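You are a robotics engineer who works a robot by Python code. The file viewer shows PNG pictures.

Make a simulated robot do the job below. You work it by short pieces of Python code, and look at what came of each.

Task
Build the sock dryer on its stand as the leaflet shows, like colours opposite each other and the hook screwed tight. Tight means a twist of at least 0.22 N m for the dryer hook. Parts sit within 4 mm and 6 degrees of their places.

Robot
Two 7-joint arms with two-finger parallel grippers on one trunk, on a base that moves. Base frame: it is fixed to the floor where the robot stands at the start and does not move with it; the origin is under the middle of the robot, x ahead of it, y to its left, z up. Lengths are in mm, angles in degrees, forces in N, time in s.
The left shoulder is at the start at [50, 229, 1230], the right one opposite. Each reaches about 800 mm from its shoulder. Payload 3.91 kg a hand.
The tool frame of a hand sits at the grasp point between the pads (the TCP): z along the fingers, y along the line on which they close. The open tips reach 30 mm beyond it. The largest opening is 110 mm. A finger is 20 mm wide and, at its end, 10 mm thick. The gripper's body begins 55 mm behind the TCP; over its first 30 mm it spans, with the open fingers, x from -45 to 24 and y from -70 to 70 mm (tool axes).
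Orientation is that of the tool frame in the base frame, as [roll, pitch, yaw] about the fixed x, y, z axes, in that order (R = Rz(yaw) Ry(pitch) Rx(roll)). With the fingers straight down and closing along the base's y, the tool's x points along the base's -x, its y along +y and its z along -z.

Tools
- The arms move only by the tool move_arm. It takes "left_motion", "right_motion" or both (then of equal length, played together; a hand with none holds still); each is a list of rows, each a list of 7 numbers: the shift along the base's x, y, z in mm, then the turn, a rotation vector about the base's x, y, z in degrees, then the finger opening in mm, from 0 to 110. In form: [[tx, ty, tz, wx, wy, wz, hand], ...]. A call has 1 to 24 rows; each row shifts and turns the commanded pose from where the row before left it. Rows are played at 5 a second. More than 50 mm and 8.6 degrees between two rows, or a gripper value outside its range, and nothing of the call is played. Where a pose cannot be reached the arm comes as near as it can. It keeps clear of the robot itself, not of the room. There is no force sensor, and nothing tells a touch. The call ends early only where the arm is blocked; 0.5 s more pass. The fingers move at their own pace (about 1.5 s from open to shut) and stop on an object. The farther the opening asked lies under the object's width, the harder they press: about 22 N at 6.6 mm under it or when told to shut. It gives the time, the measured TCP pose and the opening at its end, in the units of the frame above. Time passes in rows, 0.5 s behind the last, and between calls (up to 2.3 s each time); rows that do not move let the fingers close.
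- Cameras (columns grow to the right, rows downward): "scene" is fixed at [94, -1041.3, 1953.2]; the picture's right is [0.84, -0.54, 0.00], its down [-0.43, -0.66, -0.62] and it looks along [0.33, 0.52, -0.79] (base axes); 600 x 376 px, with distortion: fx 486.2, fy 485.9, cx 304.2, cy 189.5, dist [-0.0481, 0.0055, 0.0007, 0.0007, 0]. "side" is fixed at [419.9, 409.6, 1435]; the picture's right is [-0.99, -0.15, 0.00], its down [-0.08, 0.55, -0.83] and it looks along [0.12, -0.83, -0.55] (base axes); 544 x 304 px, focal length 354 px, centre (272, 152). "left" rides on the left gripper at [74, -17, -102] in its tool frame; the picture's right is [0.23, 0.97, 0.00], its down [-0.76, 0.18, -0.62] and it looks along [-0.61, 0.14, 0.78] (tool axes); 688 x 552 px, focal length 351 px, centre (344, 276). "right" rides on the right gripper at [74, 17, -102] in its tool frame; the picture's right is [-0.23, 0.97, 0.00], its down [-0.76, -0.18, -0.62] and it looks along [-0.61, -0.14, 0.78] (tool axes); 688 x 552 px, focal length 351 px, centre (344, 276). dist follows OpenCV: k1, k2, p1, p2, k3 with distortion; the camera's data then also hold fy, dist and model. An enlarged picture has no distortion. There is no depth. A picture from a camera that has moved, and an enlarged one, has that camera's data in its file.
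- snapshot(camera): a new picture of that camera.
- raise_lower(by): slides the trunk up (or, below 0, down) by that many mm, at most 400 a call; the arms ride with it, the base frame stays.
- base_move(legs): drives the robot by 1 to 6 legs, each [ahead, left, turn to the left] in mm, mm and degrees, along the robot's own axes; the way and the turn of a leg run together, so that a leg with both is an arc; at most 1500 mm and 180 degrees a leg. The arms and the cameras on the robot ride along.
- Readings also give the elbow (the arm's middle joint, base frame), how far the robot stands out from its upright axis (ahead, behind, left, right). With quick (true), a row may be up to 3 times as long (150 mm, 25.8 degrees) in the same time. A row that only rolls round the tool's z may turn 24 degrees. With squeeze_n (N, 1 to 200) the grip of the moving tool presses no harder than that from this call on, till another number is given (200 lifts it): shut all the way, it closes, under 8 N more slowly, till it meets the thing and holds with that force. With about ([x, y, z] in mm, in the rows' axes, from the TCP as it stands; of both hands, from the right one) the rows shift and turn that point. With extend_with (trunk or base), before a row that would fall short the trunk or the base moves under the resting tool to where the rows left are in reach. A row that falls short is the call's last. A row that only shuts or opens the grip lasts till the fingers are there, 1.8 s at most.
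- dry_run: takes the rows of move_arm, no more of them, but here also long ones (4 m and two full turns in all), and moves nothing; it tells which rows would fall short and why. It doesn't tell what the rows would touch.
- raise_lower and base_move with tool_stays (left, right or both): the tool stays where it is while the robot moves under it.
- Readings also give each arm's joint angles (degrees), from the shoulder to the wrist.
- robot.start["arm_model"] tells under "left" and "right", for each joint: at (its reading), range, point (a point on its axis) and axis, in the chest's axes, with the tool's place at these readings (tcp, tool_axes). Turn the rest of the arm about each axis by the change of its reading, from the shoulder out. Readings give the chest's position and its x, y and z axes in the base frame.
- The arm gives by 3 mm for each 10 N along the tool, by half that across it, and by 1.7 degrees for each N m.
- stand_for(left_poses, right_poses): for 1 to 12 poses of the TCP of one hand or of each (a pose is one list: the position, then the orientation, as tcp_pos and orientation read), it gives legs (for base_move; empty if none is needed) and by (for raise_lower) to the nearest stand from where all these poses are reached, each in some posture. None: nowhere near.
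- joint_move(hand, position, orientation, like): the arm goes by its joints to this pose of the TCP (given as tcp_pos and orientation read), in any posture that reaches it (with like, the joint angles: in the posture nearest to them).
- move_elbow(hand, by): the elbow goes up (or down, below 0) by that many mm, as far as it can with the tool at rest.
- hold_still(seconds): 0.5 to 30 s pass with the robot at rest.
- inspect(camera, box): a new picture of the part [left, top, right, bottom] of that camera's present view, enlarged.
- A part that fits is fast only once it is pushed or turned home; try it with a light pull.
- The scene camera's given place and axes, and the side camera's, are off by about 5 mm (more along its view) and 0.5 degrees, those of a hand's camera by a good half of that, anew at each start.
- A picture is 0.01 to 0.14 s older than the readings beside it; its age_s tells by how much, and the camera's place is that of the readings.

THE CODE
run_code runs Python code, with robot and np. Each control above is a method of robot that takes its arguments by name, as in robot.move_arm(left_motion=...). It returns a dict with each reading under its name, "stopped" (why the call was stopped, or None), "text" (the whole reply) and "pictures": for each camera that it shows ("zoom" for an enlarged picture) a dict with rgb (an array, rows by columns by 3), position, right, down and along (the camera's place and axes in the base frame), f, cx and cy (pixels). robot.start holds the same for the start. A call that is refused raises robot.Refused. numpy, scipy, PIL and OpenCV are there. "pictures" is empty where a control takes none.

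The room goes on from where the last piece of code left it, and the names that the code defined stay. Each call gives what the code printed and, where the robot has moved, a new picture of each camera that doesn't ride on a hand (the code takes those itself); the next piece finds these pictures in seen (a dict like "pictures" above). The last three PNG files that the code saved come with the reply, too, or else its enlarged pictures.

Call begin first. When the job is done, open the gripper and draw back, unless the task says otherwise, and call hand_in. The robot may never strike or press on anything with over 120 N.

Request:
begin()

```text
The code runs in /workdir/runs/start0.
clock: 0.0
left_tcp_pos: [352.0, -9.1, 1185.6]
left_orientation: [-179.9, 0.0, -180.0]
left_grip_width: 110.0
left_joint angles: [111.4, 14.9, -85.4, 103.0, -67.4, 94.8, -90.2]
left_elbow: [332.1, 290.1, 1341.8]
right_tcp_pos: [288.1, -300.2, 1152.5]
right_orientation: [180.0, 0.0, 179.9]
right_grip_width: 110.0
right_joint angles: [-8.9, 107.7, 28.7, 134.6, -64.2, 90.7, -129.3]
right_elbow: [83.5, -521.0, 1329.9]
trunk travel left (down, up): [-450.0, 53.0]
robot x, y, heading: [0.5, 3.7, 0.0]
stands out: [406.0, 295.0, 341.0, 592.0]
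chest position: [-0.5, -0.2, 1229.2]
chest axes: [[1.0, 0.0, 0.0], [0.0, 1.0, 0.0], [0.0, 0.0, 1.0]]
at 0 s; pictures: scene, side
```

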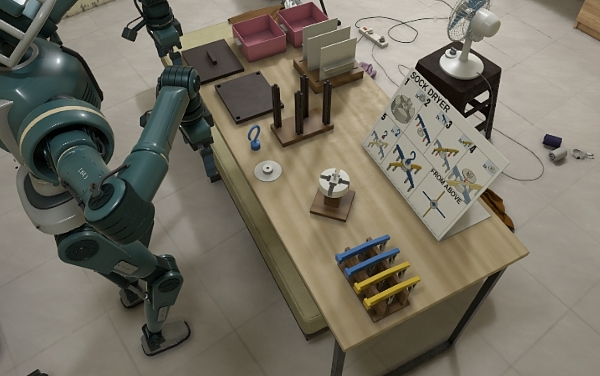

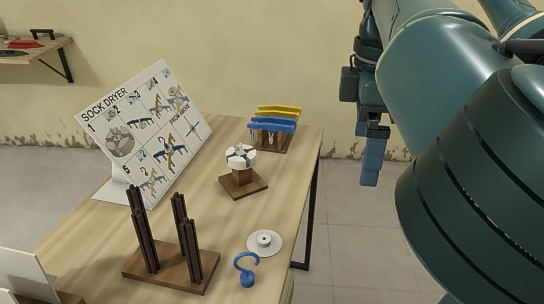

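```python
from PIL import Image
import json
print(robot.start.keys())
print(robot.start['arm_model'])
def save(p,name,scale=1):
    im=Image.fromarray(p['rgb'])
    if scale!=1: im=im.resize((int(im.width*scale),int(im.height*scale)),Image.LANCZOS)
    im.save(name)
r=robot.inspect(camera='scene',box=[355,60,515,245]); save(r['pictures']['zoom'],'a.png'); print(r['text'])
r=robot.inspect(camera='side',box=[70,50,220,215]); save(r['pictures']['zoom'],'b.png')
r=robot.inspect(camera='scene',box=[230,110,430,330]); save(r['pictures']['zoom'],'c.png')
```

```text
dict_keys(['stopped', 'text', 'clock', 'left_tcp_pos', 'left_orientation', 'left_grip_width', 'left_joint angles', 'left_elbow', 'right_tcp_pos', 'right_orientation', 'right_grip_width', 'right_joint angles', 'right_elbow', 'trunk travel left (down, up)', 'robot x, y, heading', 'stands out', 'chest position', 'chest axes', 'pictures', 'arm_model'])
{'left': {'at': [111.44, 14.94, -85.39, 102.98, -67.41, 94.83, -90.15], 'range': [[-66.0, 170.0], [-23.0, 147.0], [-147.0, 147.0], [2.0, 144.0], [-164.0, 164.0], [-115.0, 115.0], [-172.0, 172.0]], 'point': [[50.0, 164.6, 0.0], [50.0, 229.0, 0.0], [133.6, 253.0, 32.9], [333.0, 289.7, 112.9], [351.7, 194.7, 128.7], [352.2, -8.5, 146.1], [352.2, -8.6, 91.1]], 'axis': [[0.0, -1.0, 0.0], [-0.3656, 0.0, 0.9308], [-0.8993, -0.2579, -0.3532], [0.3837, -0.0777, -0.9202], [-0.0025, 0.9964, -0.0852], [1.0, 0.0025, -0.0006], [0.0006, 0.0009, 1.0]], 'slides': [False, False, False, False, False, False, False], 'tcp': [352.1, -8.7, -43.9], 'tool_axes': [[-1.0, 0.0002, 0.0006], [0.0002, 1.0, -0.0009], [-0.0006, -0.0009, -1.0]]}, 'right': {'at': [-8.94, 107.69, 28.66, 134.58, -64.24, 90.75, -129.32], 'range': [[-66.0, 170.0], [-23.0, 147.0], [-147.0, 147.0], [2.0, 144.0], [-164.0, 164.0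], [-115.0, 115.0], [-172.0, 172.0]], 'point': [[50.0, -164.6, 0.0], [50.0, -229.0, 0.0], [54.4, -317.6, 27.9], [83.4, -521.4, 99.4], [158.2, -458.8, 109.4], [287.7, -301.2, 112.2], [287.7, -301.2, 57.2]], 'axis': [[0.0, -1.0, 0.0], [-0.9878, 0.0, 0.1554], [0.0472, -0.9527, 0.3002], [-0.3439, 0.2667, 0.9004], [0.6348, 0.7725, 0.0136], [-0.7726, 0.6349, -0.0004], [0.0006, 0.0002, -1.0]], 'slides': [False, False, False, False, False, False, False], 'tcp': [287.8, -301.1, -77.8], 'tool_axes': [[-1.0, 0.0016, -0.0006], [0.0016, 1.0, 0.0002], [0.0006, 0.0002, -1.0]]}}
2.01 times; it has an f, cx and cy of its own
at 0 s; pictures: a.png, b.png, c.png
```

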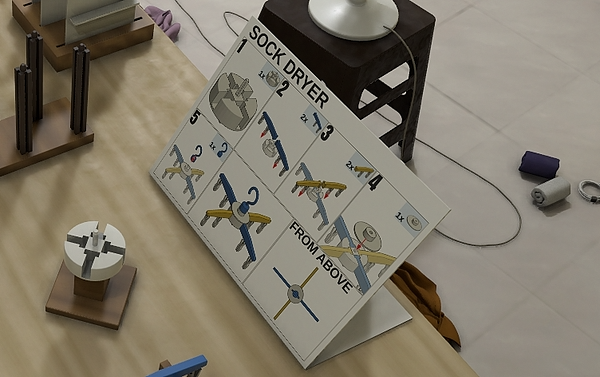

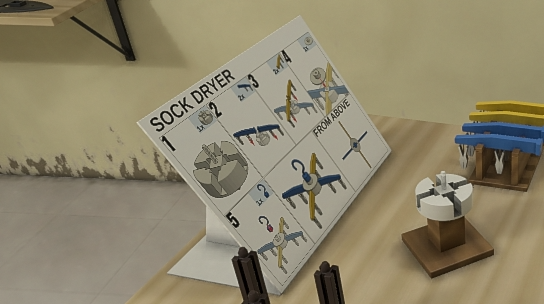

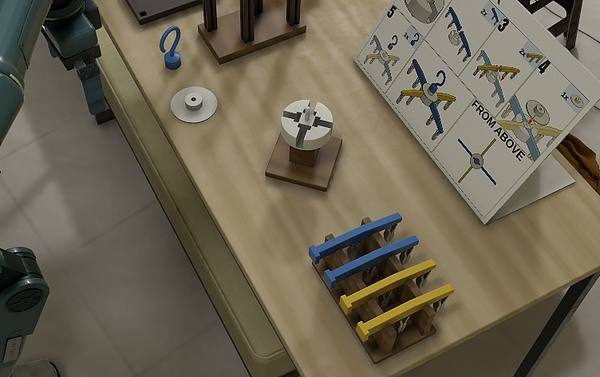

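```python
r=robot.inspect(camera='scene',box=[300,155,370,225]); save(r['pictures']['zoom'],'a.png',1.5); print(r['text']); print({k:v for k,v in r['pictures']['zoom'].items() if k!='rgb'})
r=robot.inspect(camera='scene',box=[325,225,430,325]); save(r['pictures']['zoom'],'b.png',1.5)
r=robot.inspect(camera='side',box=[210,95,310,205]); save(r['pictures']['zoom'],'c.png',1.5)
print({k:v for k,v in robot.start['pictures']['scene'].items() if k!='rgb'})
```

```text
5.37 times; it has an f, cx and cy of its own
{'position': array([   94. , -1041.3,  1953.2]), 'right': array([ 0.8395, -0.5433,  0.    ]), 'down': array([-0.4283, -0.6618, -0.6152]), 'along': array([ 0.3343,  0.5165, -0.7883]), 'f': 2611.0, 'cx': 134.3, 'cy': 185.7, 'age_s': 0.087}
{'position': array([   94. , -1041.3,  1953.2]), 'right': array([ 0.8395, -0.5433,  0.    ]), 'down': array([-0.4283, -0.6618, -0.6152]), 'along': array([ 0.3343,  0.5165, -0.7883]), 'f': 486.2, 'cx': 304.2, 'cy': 189.5, 'fy': 485.9, 'dist': array([-0.0481,  0.0055,  0.0007,  0.0007,  0.    ]), 'model': 'radial', 'age_s': 0.087}
at 0 s; pictures: a.png, b.png, c.png
```

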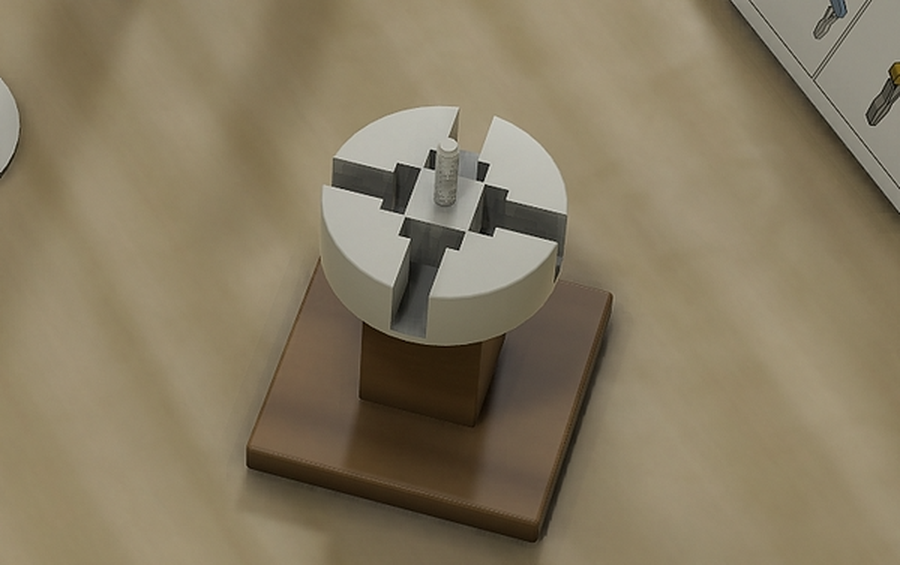

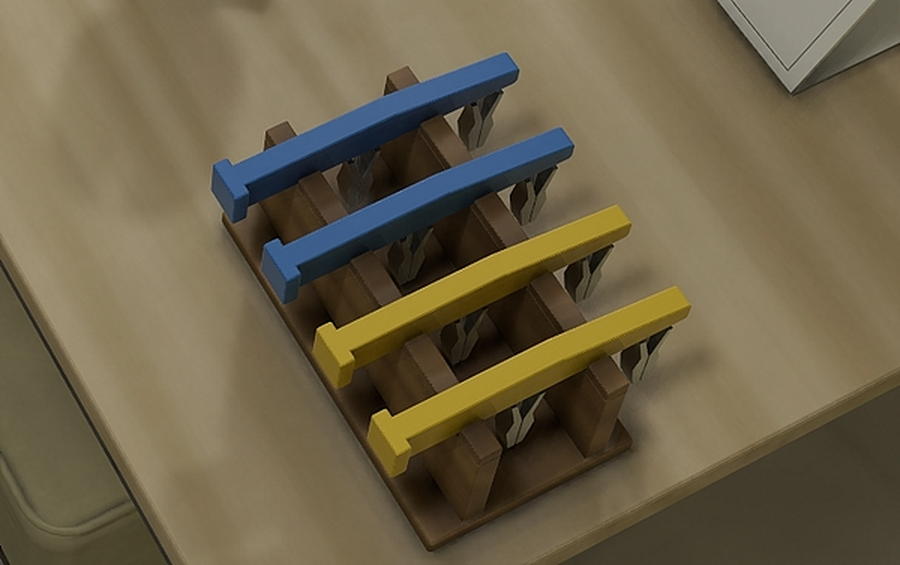

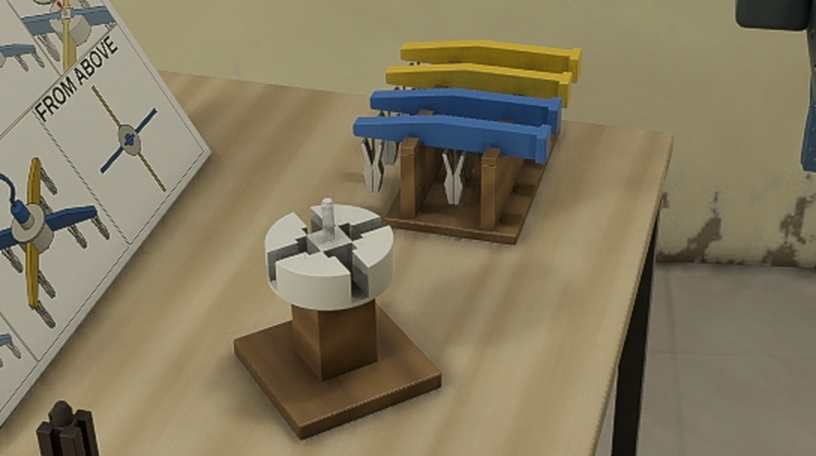

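```python
r=robot.snapshot(camera='left'); save(r['pictures']['left'],'a.png'); print(r['text']); print({k:v for k,v in r['pictures']['left'].items() if k!='rgb'})
r=robot.snapshot(camera='right'); save(r['pictures']['right'],'b.png')
r=robot.inspect(camera='side',box=[215,215,300,295]); save(r['pictures']['zoom'],'c.png',1.5)
```

```text
taken
{'position': array([ 278.6,  -26.5, 1288.9]), 'right': array([-2.276e-01,  9.738e-01, -9.000e-04]), 'down': array([0.7622, 0.1787, 0.6222]), 'along': array([ 0.606 ,  0.1409, -0.7829]), 'f': 351.3, 'cx': 344.0, 'cy': 276.0, 'age_s': 0.093}
at 0 s; pictures: a.png, b.png, c.png
```

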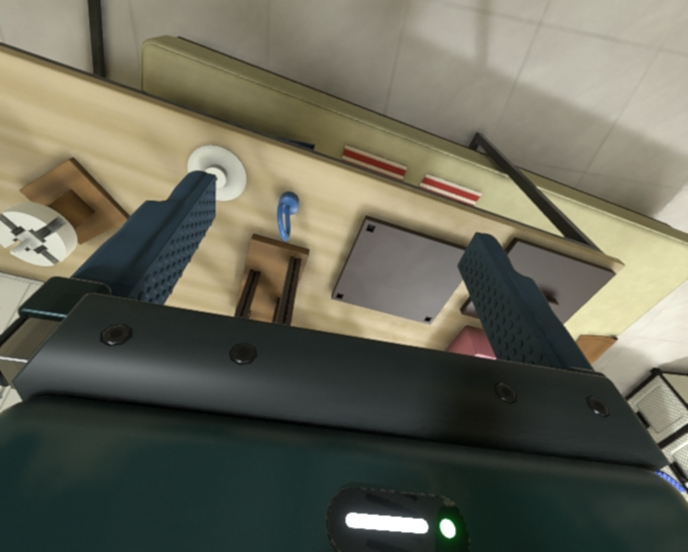

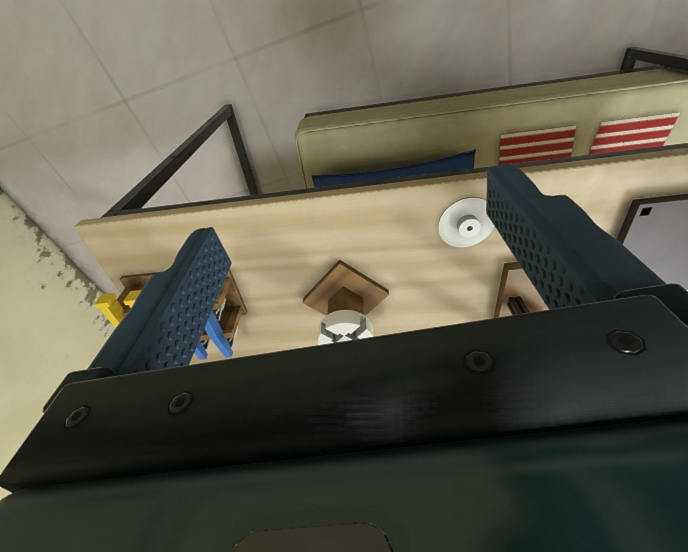

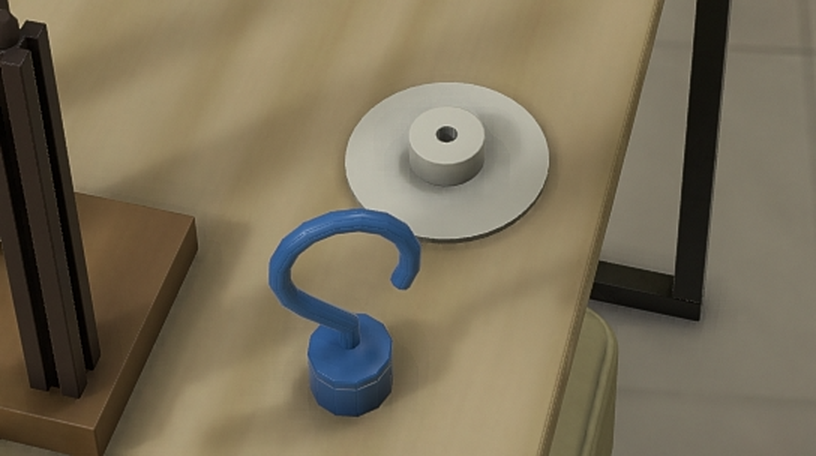

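```python
import cv2
from scipy.spatial.transform import Rotation as Rot
def proj(p,X):
    X=np.atleast_2d(np.array(X,float))-p['position']
    x=X@p['right'];y=X@p['down'];z=X@p['along']
    u=x/z;v=y/z
    if 'dist' in p:
        k1,k2,p1,p2,k3=p['dist'];r2=u*u+v*v
        k=1+k1*r2+k2*r2*r2+k3*r2**3
        u,v=u*k+2*p1*u*v+p2*(r2+2*u*u),v*k+p1*(r2+2*v*v)+2*p2*u*v
    return np.c_[p['f']*u+p['cx'],p.get('fy',p['f'])*v+p['cy']]
def ray(p,uv):
    u=(uv[0]-p['cx'])/p['f'];v=(uv[1]-p['cy'])/p.get('fy',p['f'])
    if 'dist' in p:
        K=np.array([[p['f'],0,p['cx']],[0,p['fy'],p['cy']],[0,0,1]])
        u,v=cv2.undistortPoints(np.array([[uv]],float),K,p['dist'])[0,0]
    d=p['right']*u+p['down']*v+p['along']
    return np.array(p['position']),d/np.linalg.norm(d)
def tri(*obs):
    A=np.zeros((3,3));b=np.zeros(3)
    rs=[ray(p,uv) for p,uv in obs]
    for o,d in rs:
        M=np.eye(3)-np.outer(d,d);A+=M;b+=M@o
    X=np.linalg.solve(A,b)
    return X,[round(float(np.linalg.norm(np.cross(X-o,d))),2) for o,d in rs]
def onz(p,uv,z):
    o,d=ray(p,uv);return o+d*(z-o[2])/d[2]
np.set_printoptions(precision=2,suppress=True,linewidth=160)
S0=robot.start['pictures']['scene'];D0=robot.start['pictures']['side']
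TL=tri((S0,(410,69)),(D0,(75,117)));TR=tri((S0,(509,164)),(D0,(163,59)));BR=tri((S0,(438,241)),(D0,(212,131)));BL=tri((S0,(361,146)),(D0,(150,211)))
print(TL,TR,BR,BL)
print('hubtop',tri((S0,(335,172.5)),(D0,(240,143.5))))
print('cap',tri((S0,(267.5,168.5)),(D0,(264,239))))
print('table corner',tri((S0,(343,348)),(D0,(323,127))))
def rectify(cam,O,U,V,W,H,boxes):
    out=np.zeros((H,W,3),np.uint8)
    uu,vv=np.meshgrid(np.linspace(-.03,1.03,W),np.linspace(-.03,1.03,H))
    P=O+uu.reshape(-1,1)*U+vv.reshape(-1,1)*V
    for b in boxes:
        z=robot.inspect(camera=cam,box=b)['pictures']['zoom']
        q=proj(z,P).reshape(H,W,2).astype(np.float32)
        h,w=z['rgb'].shape[:2]
        m=(q[...,0]>=0)&(q[...,0]<w-1)&(q[...,1]>=0)&(q[...,1]<h-1)
        o=cv2.remap(z['rgb'],q[...,0],q[...,1],cv2.INTER_CUBIC)
        out[m]=o[m]
    return out
boxes=[[x,y,x+100,y+63] for x in (350,430) for y in (60,105,150,190)]
Image.fromarray(rectify('scene',TL[0],TR[0]-TL[0],BL[0]-TL[0],1400,1000,boxes)).save('a.png')
```

```text
(array([ 978.03, -244.16, 1052.38]), [1.68, 1.68]) (array([ 939.8 , -660.09, 1052.85]), [3.07, 3.07]) (array([ 792.89, -642.6 ,  802.6 ]), [2.34, 2.34]) (array([ 839.73, -229.32,  790.78]), [0.67, 0.67])
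hubtop (array([ 624.38, -370.95,  934.47]), [3.86, 3.86])
cap (array([ 525.52, -160.98,  808.91]), [3.1, 3.1])
table corner (array([ 399.52, -741.55,  794.66]), [0.17, 0.17])
at 0 s; pictures: a.png
```

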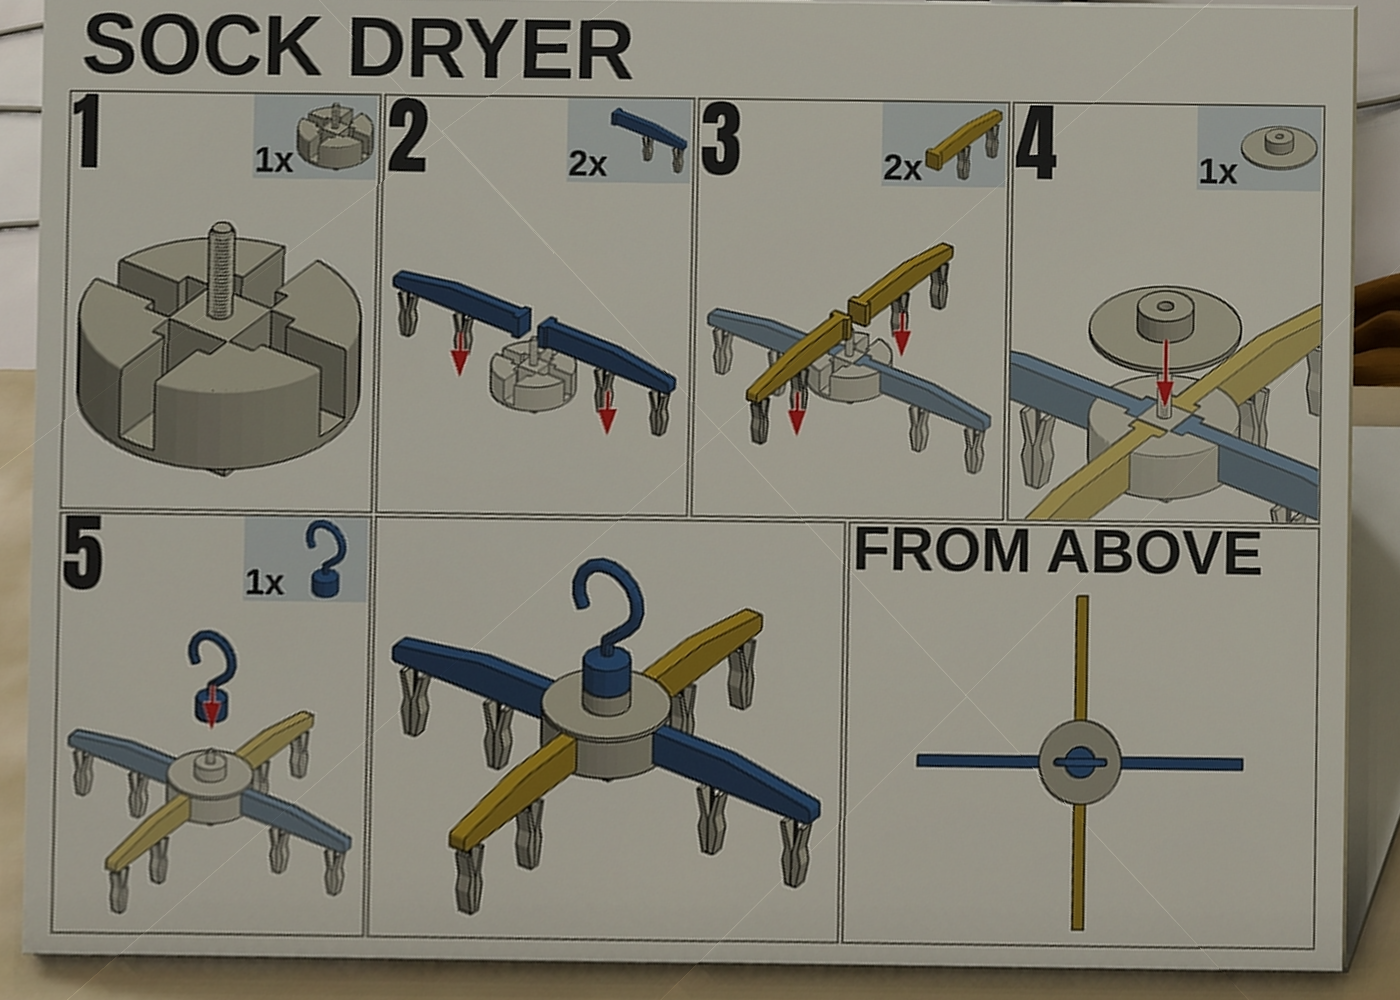

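```python
for uv in [(343,348),(290,245),(200,90),(528,252)]: print('table',onz(S0,uv,790))
for uv in [(323,127),(292,275)]: print('table side',onz(D0,uv,790))
print('arms',[onz(S0,uv,870) for uv in [(338,257),(388,237),(366,300),(419,279)]])
print('hook',onz(S0,(256,146),800))
print('feet',onz(S0,(189,330),10),onz(S0,(143,345),10),onz(S0,(125,300),10))
r=robot.inspect(camera='scene',box=[0,100,400,376]); save(r['pictures']['zoom'],'a.png',2)
def ori(phi):  # fingers down, tool -x along base heading phi
    return [180,0,((phi+180)+180)%360-180]
hub=np.array([624,-371,910.])
poses=[]
for phi in (45,135,-45,-135):
    poses.append(list(hub+[70*np.cos(np.radians(phi)),70*np.sin(np.radians(phi)),20])+ori(phi))
poses+= [[550,-560,890]+ori(0),[550,-700,890]+ori(0),[525,-160,840]+ori(0),[520,-90,840]+ori(0)]
print(robot.stand_for(right_poses=poses)['text'])
```

```text
table [ 400.92 -740.36  790.  ]
table [ 447.34 -422.51  790.  ]
table [518.75 311.9  790.  ]
table [ 990.3  -802.69  790.  ]
table side [ 399.2  -749.84  790.  ]
table side [448.57 -84.1  790.  ]
arms [array([ 506.98, -561.94,  870.  ]), array([ 652.21, -584.34,  870.  ]), array([ 494.84, -695.55,  870.  ]), array([ 639.26, -722.51,  870.  ])]
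hook [549.15 -50.75 800.  ]
feet [ 112.78 -130.14   10.  ] [-74.2  -87.14  10.  ] [-65.62 143.89  10.  ]
legs: [[150.0, -150.0, 0.0]]
by: 0.0
at 0 s; pictures: scene, side, a.png
```

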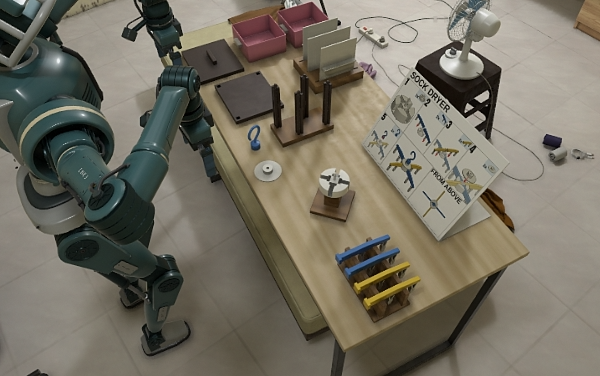

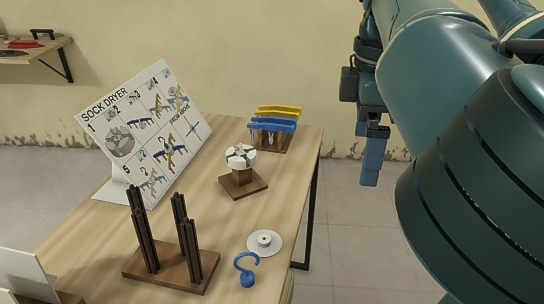

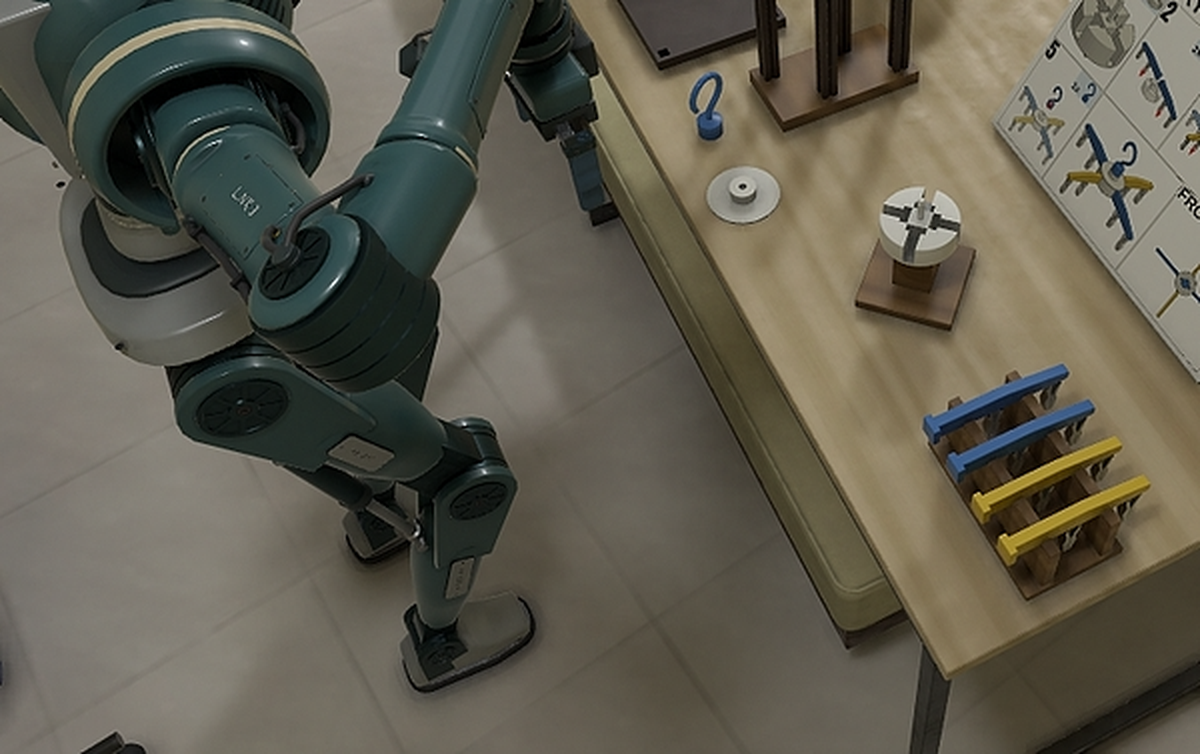

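```python
from scipy.optimize import least_squares
AM=robot.start['arm_model']
def fk(h,q,chest=(0,0,1229.2)):
    m=AM[h];R=np.eye(3);t=np.zeros(3);pts=[]
    for i in range(7):
        p=np.array(m['point'][i]);a=np.array(m['axis'][i]);a=a/np.linalg.norm(a)
        pts.append(R@p+t+chest)
        Ri=Rot.from_rotvec(a*np.radians(q[i]-m['at'][i])).as_matrix()
        t=t+R@(p-Ri@p);R=R@Ri
    return R@np.array(m['tcp'])+t+chest,R@np.array(m['tool_axes']).T,pts
def Rm(o): return Rot.from_euler('xyz',o,degrees=True).as_matrix()
def eul(R): return list(Rot.from_matrix(R).as_euler('xyz',degrees=True))
def ik(h,pos,R,q0,chest=(0,0,1229.2),w=0.02):
    rg=np.array(AM[h]['range']);q0=np.clip(q0,rg[:,0]+1,rg[:,1]-1)
    def f(q):
        p,Rq,_=fk(h,q,chest)
        return np.r_[p-pos,Rot.from_matrix(Rq@R.T).as_rotvec()*300,w*(q-q0)]
    s=least_squares(f,q0,bounds=(rg[:,0],rg[:,1]))
    return s.x,np.linalg.norm(s.fun[:6]),fk(h,s.x,chest)[2][3]
q0=np.array(AM['right']['at'])
ch=np.array([180,-150,1229.2])
for P in poses:
    for q7 in (-120,0,120):
        q=np.array([40,50,50,80,-60,70,q7])
        s,e,el=ik('right',np.array(P[:3]),Rm(P[3:]),q,ch)
        if e<1: print(np.round(P),np.round(s),round(e,1),np.round(el));break
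    else: print('none',P)
```

```text
[ 673. -322.  930.  180.    0. -135.] [  72.   37.  -84.   90. -104.   85. -172.] 0.1 [ 478. -548. 1150.]
[ 575. -322.  930.  180.    0.  -45.] [  32.   31.  -39.  114. -132.  115.   96.] 0.0 [ 387. -527. 1005.]
[ 673. -420.  930.  180.    0.  135.] [  40.   35.  -34.   90. -131.  108. -106.] 0.0 [ 412. -547. 1041.]
[ 575. -420.  930.  180.    0.   45.] [  21.   38.  -21.  114. -132.  115.  -10.] 0.0 [ 338. -566. 1005.]
[ 550 -560  890  180    0 -180] [   6.   64.  -15.  107. -117.   90. -158.] 0.0 [ 265. -654. 1089.]
[ 550 -700  890  180    0 -180] [  15.   29.   32.   85. -163.  113.  147.] 0.0 [ 317. -540.  978.]
[ 525 -160  840  180    0 -180] [  33.   13.  -64.  101. -144.  103. -112.] 0.0 [ 404. -430.  977.]
[ 520  -90  840  180    0 -180] [  37.    2.  -70.   91. -144.  102. -107.] 0.0 [ 422. -371.  985.]
at 0 s; pictures: none, as the robot has not moved
```

```python
r=robot.base_move(legs=[[165,-150,0]]);print(r['text'])
ST=r
```

```text
clock: 2.3
left_tcp_pos: [518.4, -160.7, 1185.7]
left_orientation: [-180.0, -0.1, 179.9]
left_grip_width: 110.0
left_joint angles: [111.4, 14.9, -85.4, 103.0, -67.4, 94.8, -90.1]
left_elbow: [497.6, 140.2, 1342.0]
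right_tcp_pos: [452.7, -450.8, 1151.6]
right_orientation: [180.0, 0.0, 179.8]
right_grip_width: 110.0
right_joint angles: [-8.9, 107.7, 28.7, 134.6, -64.2, 90.7, -129.3]
right_elbow: [247.4, -674.1, 1328.1]
trunk travel left (down, up): [-450.0, 53.0]
robot x, y, heading: [163.3, -149.5, -0.1]
stands out: [407.0, 295.0, 340.0, 592.0]
chest position: [165.6, -150.2, 1230.6]
chest axes: [[1.0, -0.0016, -0.0004], [0.0016, 1.0, 0.0004], [0.0004, -0.0004, 1.0]]
at 2 s; pictures: scene, side
```

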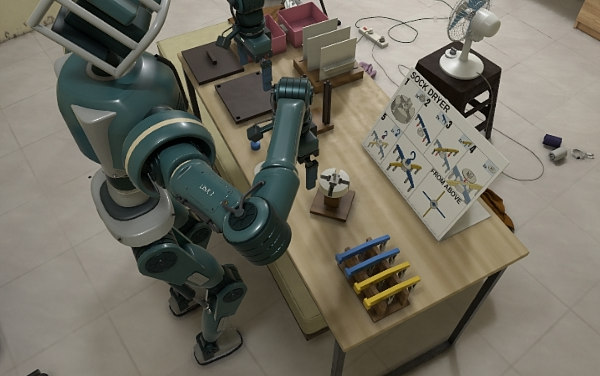

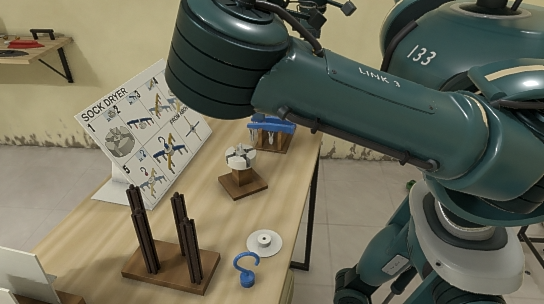

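```python
GR={'left':110,'right':110}
def pose(h,r=None):
    r=r or ST
    return np.array(r[h+'_tcp_pos'],float),Rm(r[h+'_orientation'])
def Rphi(phi): return Rm(ori(phi))
def mkrows(dp,rv,g,step=40,astep=8):
    dp=np.array(dp,float);rv=np.array(rv,float)
    n=int(max(1,np.ceil(np.linalg.norm(dp)/step),np.ceil(np.linalg.norm(rv)/astep)))
    return [list(dp/n)+list(rv/n)+[g] for _ in range(n)]
def brief(h,r):
    print(h,'t',r['clock'],'pos',r[h+'_tcp_pos'],'ori',r[h+'_orientation'],'grip',r[h+'_grip_width'],'q',r[h+'_joint angles'],'elb',r[h+'_elbow'],'STOP' if r['stopped'] else '',r['stopped'] or '')
def play(h,rows,quiet=False,**kw):
    global ST
    for i in range(0,len(rows),24):
        r=robot.move_arm(**{h+'_motion':[[float(x) for x in a] for a in rows[i:i+24]]},**kw);ST=r
        GR[h]=rows[i:i+24][-1][6]
        if r['stopped']: brief(h,r);print(r['text']);raise RuntimeError('stopped')
    if not quiet: brief(h,r)
    return r
def rel(h,dp=(0,0,0),rv=(0,0,0),g=None,step=40,astep=8,**kw):
    return play(h,mkrows(dp,rv,GR[h] if g is None else g,step,astep),**kw)
def delta(h,pos,R):
    p,R0=pose(h)
    return np.array(pos,float)-p,(np.degrees(Rot.from_matrix(R@R0.T).as_rotvec()) if R is not None else np.zeros(3))
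def go(h,pos,R=None,g=None,**kw):
    dp,rv=delta(h,pos,R);return rel(h,dp,rv,g,**kw)
def dry(h,pos,R=None):
    dp,rv=delta(h,pos,R);r=robot.dry_run(**{h+'_motion':[[float(x) for x in list(dp)+list(rv)+[GR[h]]]]});print(r['text'])
def snap(c): return robot.snapshot(camera=c)['pictures'][c]
def zoom(c,box): return robot.inspect(camera=c,box=[int(b) for b in box])['pictures']['zoom']
r=robot.dry_run(left_motion=[[0,250,-40,0,0,0,110],[-160,190,-100,0,0,0,110]]);print(r['text'])
```

```text
every row is in reach
at 2 s; pictures: scene, side
```

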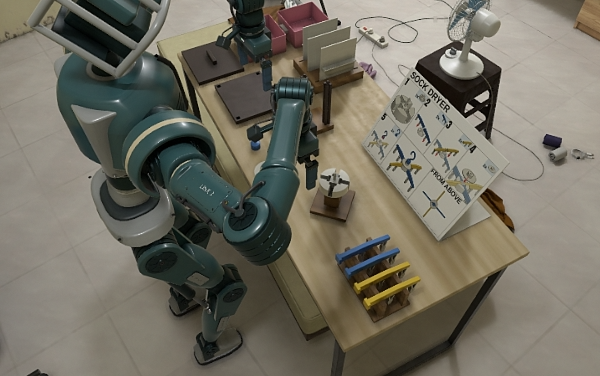

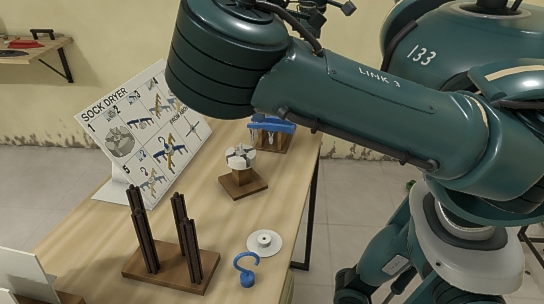

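```python
rel('left',(0,120,-70))
r=robot.move_elbow(hand='left',by=-120);ST=r;brief('left',r)
rel('left',(-20,130,-30))
rel('left',(-130,170,-60))
```

```text
left t 3.5 pos [518.0, -37.4, 1115.6] ori [-179.9, 0.1, 179.8] grip 110.0 q [104.6, 38.8, -90.4, 121.6, -75.7, 91.3, -97.2] elb [461.4, 258.4, 1291.5]  
left t 4.9 pos [518.4, -37.6, 1115.6] ori [-180.0, 0.1, 179.9] grip 110.0 q [76.5, 32.7, -60.0, 121.5, -88.1, 115.1, -93.7] elb [481.9, 228.5, 1175.4]  
left t 6.2 pos [499.8, 93.1, 1085.7] ori [-179.9, 0.1, 179.8] grip 110.0 q [83.9, 65.9, -72.0, 131.4, -83.5, 100.7, -114.3] elb [359.3, 355.4, 1218.8]  
left t 7.9 pos [368.3, 260.6, 1026.1] ori [-179.9, 0.2, 179.8] grip 110.0 q [75.6, 119.3, -82.8, 141.7, -89.7, 81.0, -157.3] elb [86.5, 360.1, 1260.6]
at 8 s; pictures: scene, side
```

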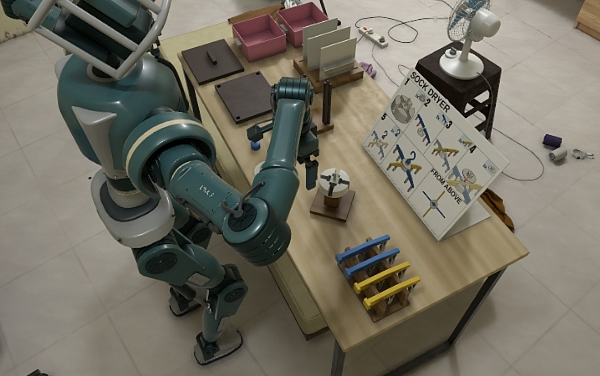

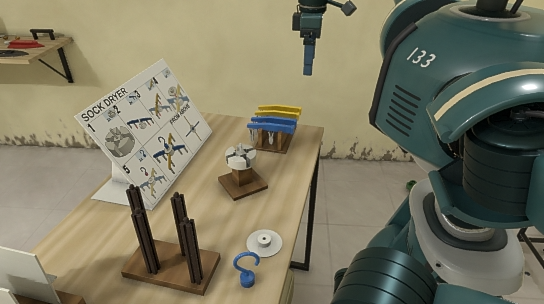

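```python
go('right',(660,-400,1040),Rphi(-30))
p=snap('right');save(p,'a.png');print({k:v for k,v in p.items() if k!='rgb'})
print(proj(p,[624,-371,910]))
```

```text
right t 9.8 pos [661.9, -401.4, 1040.2] ori [-179.9, 0.0, 150.3] grip 110.0 q [-56.2, 143.4, 39.9, 93.6, -62.0, 63.3, -112.2] elb [437.4, -555.0, 1358.5]  
{'position': array([ 605.6, -349.3, 1141. ]), 'right': array([ 0.68,  0.73, -0.  ]), 'down': array([ 0.57, -0.53,  0.62]), 'along': array([ 0.46, -0.43, -0.78]), 'f': 351.3, 'cx': 344.0, 'cy': 276.0, 'age_s': 0.114}
[[338.48  60.26]]
at 10 s; pictures: scene, side, a.png
```

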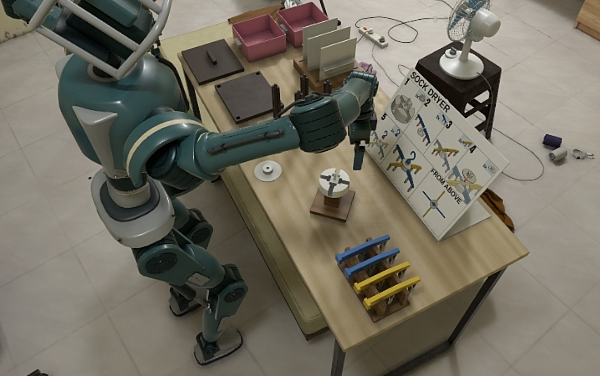

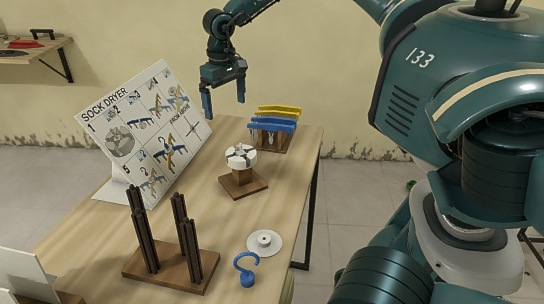

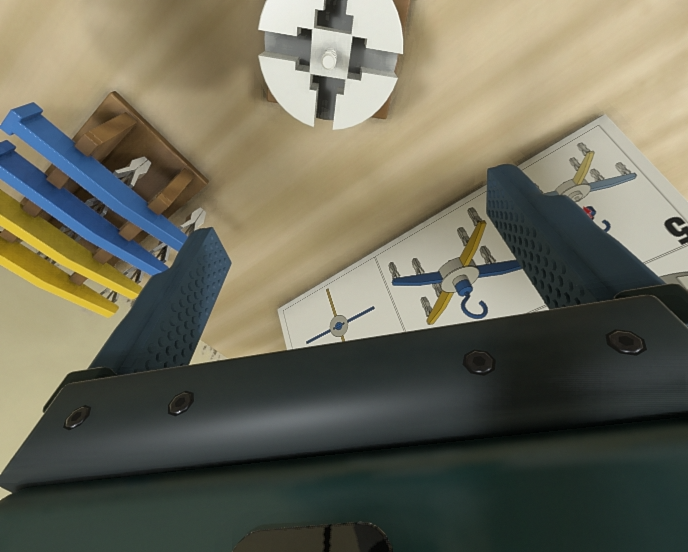

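```python
r=robot.move_elbow(hand='right',by=-90);ST=r;brief('right',r)
def zat(c,X,half,p=None):
    p=p or snap(c);u,v=proj(p,X)[0];H,W=p['rgb'].shape[:2]
    hw=half;hh=half*H/W
    l=np.clip(u-hw,0,W-2*hw);t=np.clip(v-hh,0,H-2*hh)
    z=zoom(c,[l,t,l+2*hw,t+2*hh]);z['st']=ST;return z
hub=np.array([622,-373,910.])
def dirv(phi): return np.array([np.cos(np.radians(phi)),np.sin(np.radians(phi)),0])
V=[]
go('right',hub+dirv(-40)*10+[0,0,85],Rphi(-40))
z=zat('right',hub,130);V.append(z);save(z,'a.png',1.5);print({k:v for k,v in z.items() if k not in('rgb','st')},z['rgb'].shape)
print(repr(z['right']),[float(x) for x in z['right']])
go('right',hub+dirv(-130)*10+[0,0,85],Rphi(-130))
z=zat('right',hub,130);V.append(z);save(z,'b.png',1.5)
```

```text
right t 10.7 pos [662.0, -401.8, 1037.9] ori [-180.0, 0.1, 150.3] grip 110.0 q [-64.1, 137.4, 53.2, 93.7, -71.5, 71.2, -108.5] elb [434.1, -576.8, 1316.5]  
right t 11.6 pos [631.0, -379.2, 996.6] ori [-179.8, -0.2, 139.7] grip 110.0 q [-64.0, 139.4, 47.0, 101.7, -73.8, 62.5, -90.3] elb [440.3, -569.5, 1319.6]  
{'position': array([ 584.4, -317. , 1098.8]), 'right': array([ 0.8,  0.6, -0. ]), 'down': array([ 0.47, -0.63,  0.62]), 'along': array([ 0.37, -0.5 , -0.78]), 'f': 929.5, 'cx': 357.2, 'cy': 590.9, 'age_s': 0.116} (552, 688, 3)
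array([ 0.8,  0.6, -0. ]) [0.8026, 0.5965, -0.0033]
right t 14.4 pos [611.4, -379.6, 995.2] ori [179.6, 0.1, 49.9] grip 110.0 q [-55.5, 144.0, 35.0, 106.3, -68.3, 53.7, -0.3] elb [438.9, -553.4, 1356.2]
at 14 s; pictures: scene, side, a.png, b.png
```

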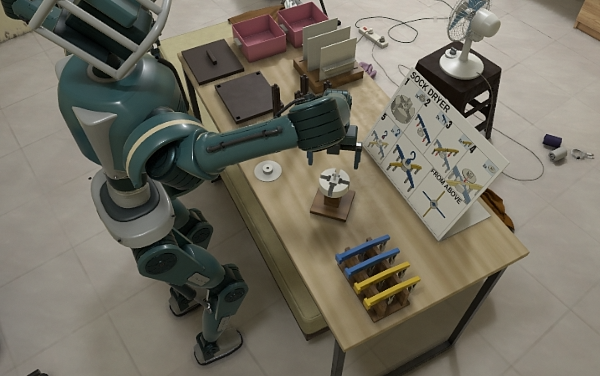

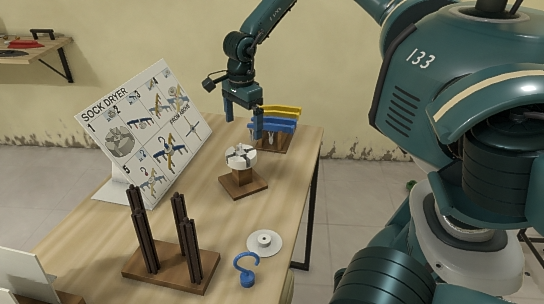

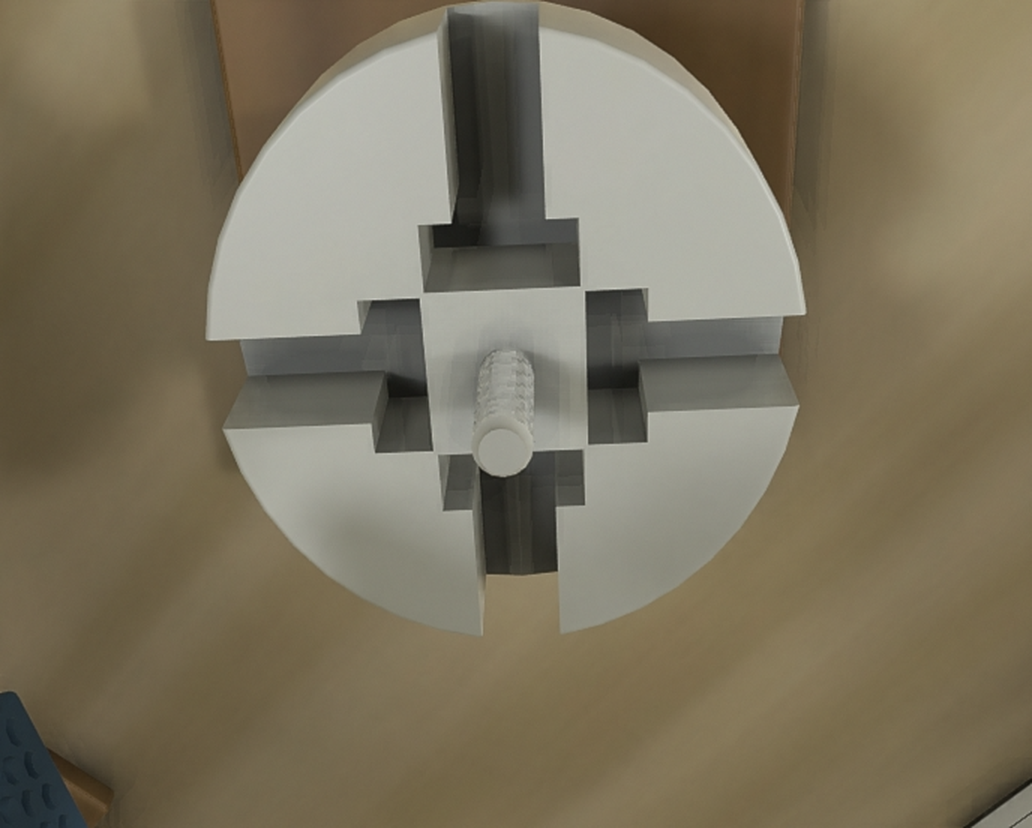

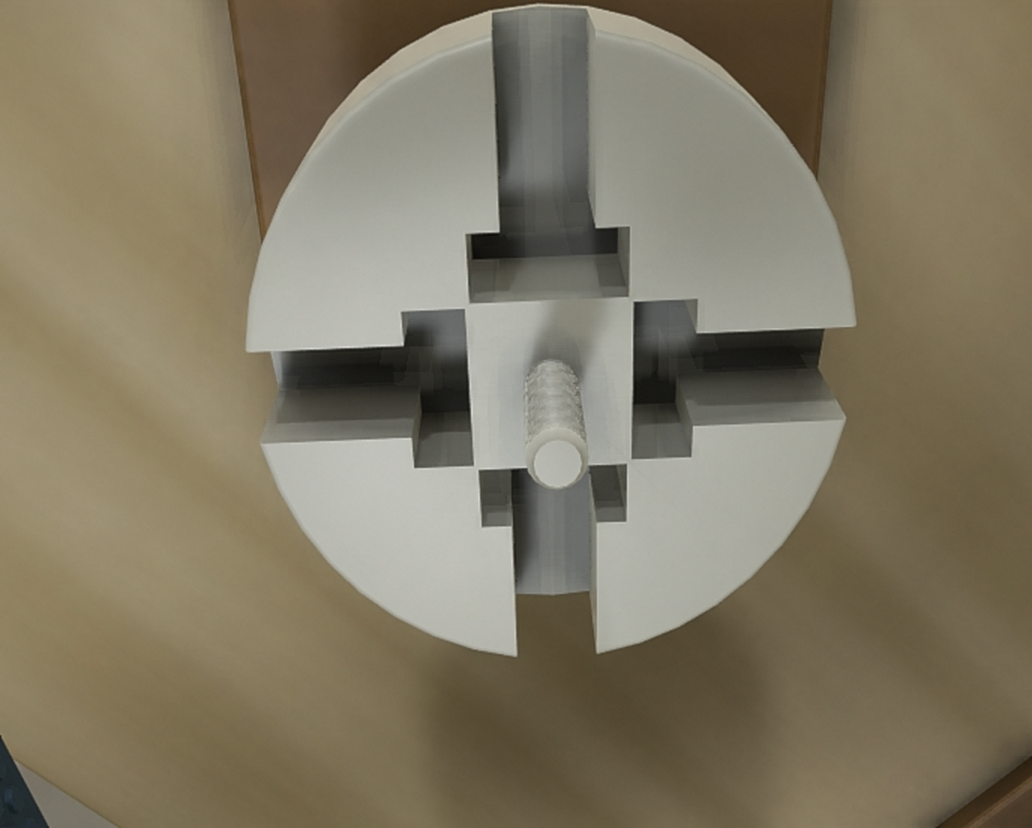

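```python
dn1=[(483,635),(560,633),(473,510),(557,506),(444,511),(585,505),(439,455),(584,450)]
rt1=[(799,405),(805,314),(646,411),(648,320),(648,442),(648,288),(588,445),(585,291)]
up1=[(540,24),(440,30),(546,219),(451,224),(579,218),(418,225),(581,286),(424,293)]
lf1=[(206,340),(223,429),(360,334),(371,424),(357,301),(375,453),(419,298),(433,451)]
dn2=[(517,656),(597,653),(512,526),(596,522),(482,527),(627,521),(478,470),(626,464)]
rt2=[(846,418),(856,326),(692,425),(697,333),(691,456),(697,299),(632,459),(633,301)]
up2=[(596,28),(492,35),(596,228),(499,233),(630,227),(466,234),(629,297),(470,303)]
lf2=[(246,351),(261,443),(405,346),(412,437),(401,312),(415,468),(465,309),(472,466)]
O=[np.array(dn1+rt1+up1+lf1)/1.5,np.array(rt2+up2+lf2+dn2)/1.5]
def hubpts(d):
    r3,w,r2,W,r1=d;P=[]
    for k in range(4):
        Rk=Rot.from_euler('z',90*k,degrees=True)
        P+=list(Rk.apply([[r3,-w,0],[r3,w,0],[r2,-w,0],[r2,w,0],[r2,-W,0],[r2,W,0],[r1,-W,0],[r1,W,0]]))
    return np.array(P)
def Rz(a): return Rot.from_euler('z',a,degrees=True).as_matrix()
def f(x):
    P=hubpts(x[4:9])@Rz(x[3]).T+x[:3]
    return np.concatenate([(proj(v,P)-o).ravel() for v,o in zip(V,O)])
s=least_squares(f,[622,-373,910,-51,40,6,20,10,11]);print(s.x,np.std(s.fun))
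for v,o in zip(V,O):
    def f1(x):
        P=hubpts(s.x[4:9])@(Rot.from_rotvec(np.radians([x[4],x[5],0])).as_matrix()@Rz(x[3])).T+x[:3]
        return (proj(v,P)-o).ravel()
    s1=least_squares(f1,list(s.x[:4])+[0,0]);print(s1.x,np.std(s1.fun))
print('stud',tri((V[0],np.array((502,451))/1.5),(V[1],np.array((557,463))/1.5)))
print(proj(S0,s.x[:3]),proj(D0,s.x[:3]))
```

```text
[ 621.77 -378.1   883.87  -51.11   44.83    6.75   21.43   11.49   12.23] 4.67581755485899
[ 622.1  -376.28  884.24  -51.02    0.1     0.6 ] 0.6736708428764498
[ 621.56 -379.71  884.07  -51.13    0.44    0.14] 0.47758235494519974
stud (array([ 621.95, -378.04,  915.66]), [1.62, 1.62])
[[333.74 186.97]] [[241.18 157.07]]
at 14 s; pictures: none, as the robot has not moved
```

```python
from scipy import ndimage as ndi
HD=s.x[4:9].copy();HC=s.x[:3].copy();HA=s.x[3]
def hubedges(d):
    r3,w,r2,W,r1=d;E=[]
    # segments with the white top face on their left (seen from above)
    base=[((r2,w),(r3,w)),((r3,-w),(r2,-w)),((r2,W),(r2,w)),((r2,-w),(r2,-W)),((r1,W),(r2,W)),((r2,-W),(r1,-W)),((r1,-W),(r1,W))]
    for k in range(4):
        for a,b in base: E.append((Rz(90*k)@np.r_[a,0],Rz(90*k)@np.r_[b,0]))
    return E
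def samples(E,sp=0.8,m=0.7):
    P=[];T=[]
    for a,b in E:
        L=np.linalg.norm(b-a);t=(b-a)/L
        for u in np.linspace(m,L-m,max(2,int(L/sp))): P.append(a+t*u);T.append(t)
    return np.array(P),np.array(T)
def T6(x): return Rot.from_rotvec(np.radians([x[4],x[5],0])).as_matrix()@Rz(x[3])
def gray(z,sig=0.8): return ndi.gaussian_filter(z['rgb'].astype(float).mean(2),sig)
def bil(g,q): return ndi.map_coordinates(g,[q[...,1],q[...,0]],order=1,mode='nearest')
def hubfit(z,x0,d=None,search=7,free=(0,1,2,3,4,5),mask=None,draw=None):
    d=HD if d is None else d
    P,T=samples(hubedges(d));N=np.cross([0,0,1.],T);g=gray(z);H,W=g.shape
    x=np.array(list(x0)+[0]*(6-len(x0)),float)
    def geo(x):
        R=T6(x);q=proj(z,P@R.T+x[:3]);t=proj(z,(P+T*.1)@R.T+x[:3])-q;t/=np.linalg.norm(t,axis=1)[:,None]
        n=np.c_[-t[:,1],t[:,0]];nn=proj(z,(P+N*.1)@R.T+x[:3])-q;n*=np.sign((n*nn).sum(1))[:,None]
        return q,n
    def ok(q):
        m=(q[:,0]>8)&(q[:,0]<W-8)&(q[:,1]>8)&(q[:,1]<H-8)
        if mask is not None: m&=mask[np.clip(q[:,1].astype(int),0,H-1),np.clip(q[:,0].astype(int),0,W-1)]
        return m
    if search:
        g2=gray(z,2.0);best=(-1e9,None)
        for dz in (-8,0,8):
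          o,dd=np.array(z['position']),x[:3]-z['position'];xz=x.copy();xz[:3]=x[:3]+dd/dd[2]*dz
          q,n=geo(xz);m=ok(q);q=q[m][::2];n=n[m][::2]
          sc=z['f']/np.dot(dd,z['along']);rr=np.arange(-search*sc,search*sc+1,2.)
          S=np.stack(np.meshgrid(rr,rr),-1).reshape(-1,1,2)
          v=np.clip(bil(g2,q+2.5*n+S)-bil(g2,q-2.5*n+S),-30,30).mean(1);i=v.argmax()
          if v[i]>best[0]:
              xb=xz.copy();xb[:3]=onz(z,proj(z,xz[:3])[0]+S[i,0],xz[2]);best=(v[i],xb)
        x=best[1]
    free=list(free)
    for rng in (7,4,2.5,2):
        q,n=geo(x);m=ok(q);ts=np.arange(-rng,rng+.01,.25)
        Q=q[:,None]+ts[None,:,None]*n[:,None]
        gr=bil(g,Q+.7*n[:,None])-bil(g,Q-.7*n[:,None]);i=gr.argmax(1)
        st=gr.max(1);m&=(st>4)&(i>0)&(i<len(ts)-1);tgt=q+ts[i][:,None]*n
        def f(y):
            xx=x.copy();xx[free]=y
            return ((proj(z,P[m]@T6(xx).T+xx[:3])-tgt[m])*n[m]).sum(1)
        s=least_squares(f,x[free],loss='soft_l1',f_scale=.4);x[free]=s.x
    if draw:
        im=cv2.resize(z['rgb'],None,fx=1.5,fy=1.5,interpolation=cv2.INTER_CUBIC)
        for a in proj(z,P@T6(x).T+x[:3]): cv2.circle(im,(int(a[0]*1.5+.75),int(a[1]*1.5+.75)),1,(255,0,0),-1)
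        Image.fromarray(im).save(draw)
    return x,dict(n=int(m.sum()),tot=len(m),rms=round(float(np.sqrt(np.mean(s.fun**2))),2)),(m,tgt,n)
for v in V: print(hubfit(v,list(HC)+[HA],draw='a.png')[:2])
hub=HC.copy();hub[2]=890
def view(pos,R,half=None):
    go('right',pos,R);p=snap('right');d=np.dot(hub-p['position'],p['along'])
    z=zat('right',hub,351/d*70,p);V.append(z);print(hubfit(z,list(hub)+[HA],search=10,draw='b.png')[:2])
view(hub+dirv(-185)*0+[0,0,100],Rphi(-185))
view(hub+dirv(-231)*10+[0,0,85],Rphi(-231))
view(hub+dirv(-231)*-30+[0,0,160],Rphi(-231))
view(hub+dirv(-280)*0+[0,0,100],Rphi(-280))
```

```text
(array([ 622.04, -376.47,  883.86,  -50.94,   -0.06,   -0.03]), {'n': 449, 'tot': 472, 'rms': 0.22})
(array([ 621.51, -379.63,  884.01,  -51.14,    0.19,    0.28]), {'n': 444, 'tot': 472, 'rms': 0.22})
right t 16.2 pos [622.7, -378.0, 990.9] ori [180.0, 0.1, -5.3] grip 110.0 q [-57.7, 144.7, 36.2, 103.2, -67.5, 54.2, 53.1] elb [445.5, -548.7, 1352.2]  
(array([ 620.26, -378.59,  883.36,  -51.34,   -0.04,   -0.13]), {'n': 460, 'tot': 472, 'rms': 0.17})
right t 18.1 pos [615.9, -370.5, 975.2] ori [-179.9, -0.1, -50.6] grip 110.0 q [-59.7, 145.0, 36.8, 104.8, -70.3, 52.6, 102.0] elb [449.4, -547.3, 1340.3]  
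(array([ 619.49, -378.27,  886.3 ,  -51.1 ,   -0.09,   -0.07]), {'n': 458, 'tot': 472, 'rms': 0.32})
right t 19.2 pos [640.7, -402.4, 1051.1] ori [-179.7, 0.0, -51.2] grip 110.0 q [-52.4, 140.3, 39.7, 99.4, -63.3, 64.0, 91.9] elb [419.3, -570.1, 1363.0]  
(array([ 618.64, -376.08,  880.76,  -51.  ,   -0.09,    0.  ]), {'n': 461, 'tot': 472, 'rms': 0.23})
right t 21.1 pos [621.8, -376.7, 989.0] ori [180.0, -0.2, -99.8] grip 110.0 q [-57.2, 145.4, 35.2, 103.6, -66.9, 53.2, 147.8] elb [443.5, -545.2, 1354.3]  
(array([ 621.02, -376.33,  885.47,  -50.94,    0.04,   -0.07]), {'n': 451, 'tot': 472, 'rms': 0.17})
at 21 s; pictures: scene, side, a.png, b.png
```

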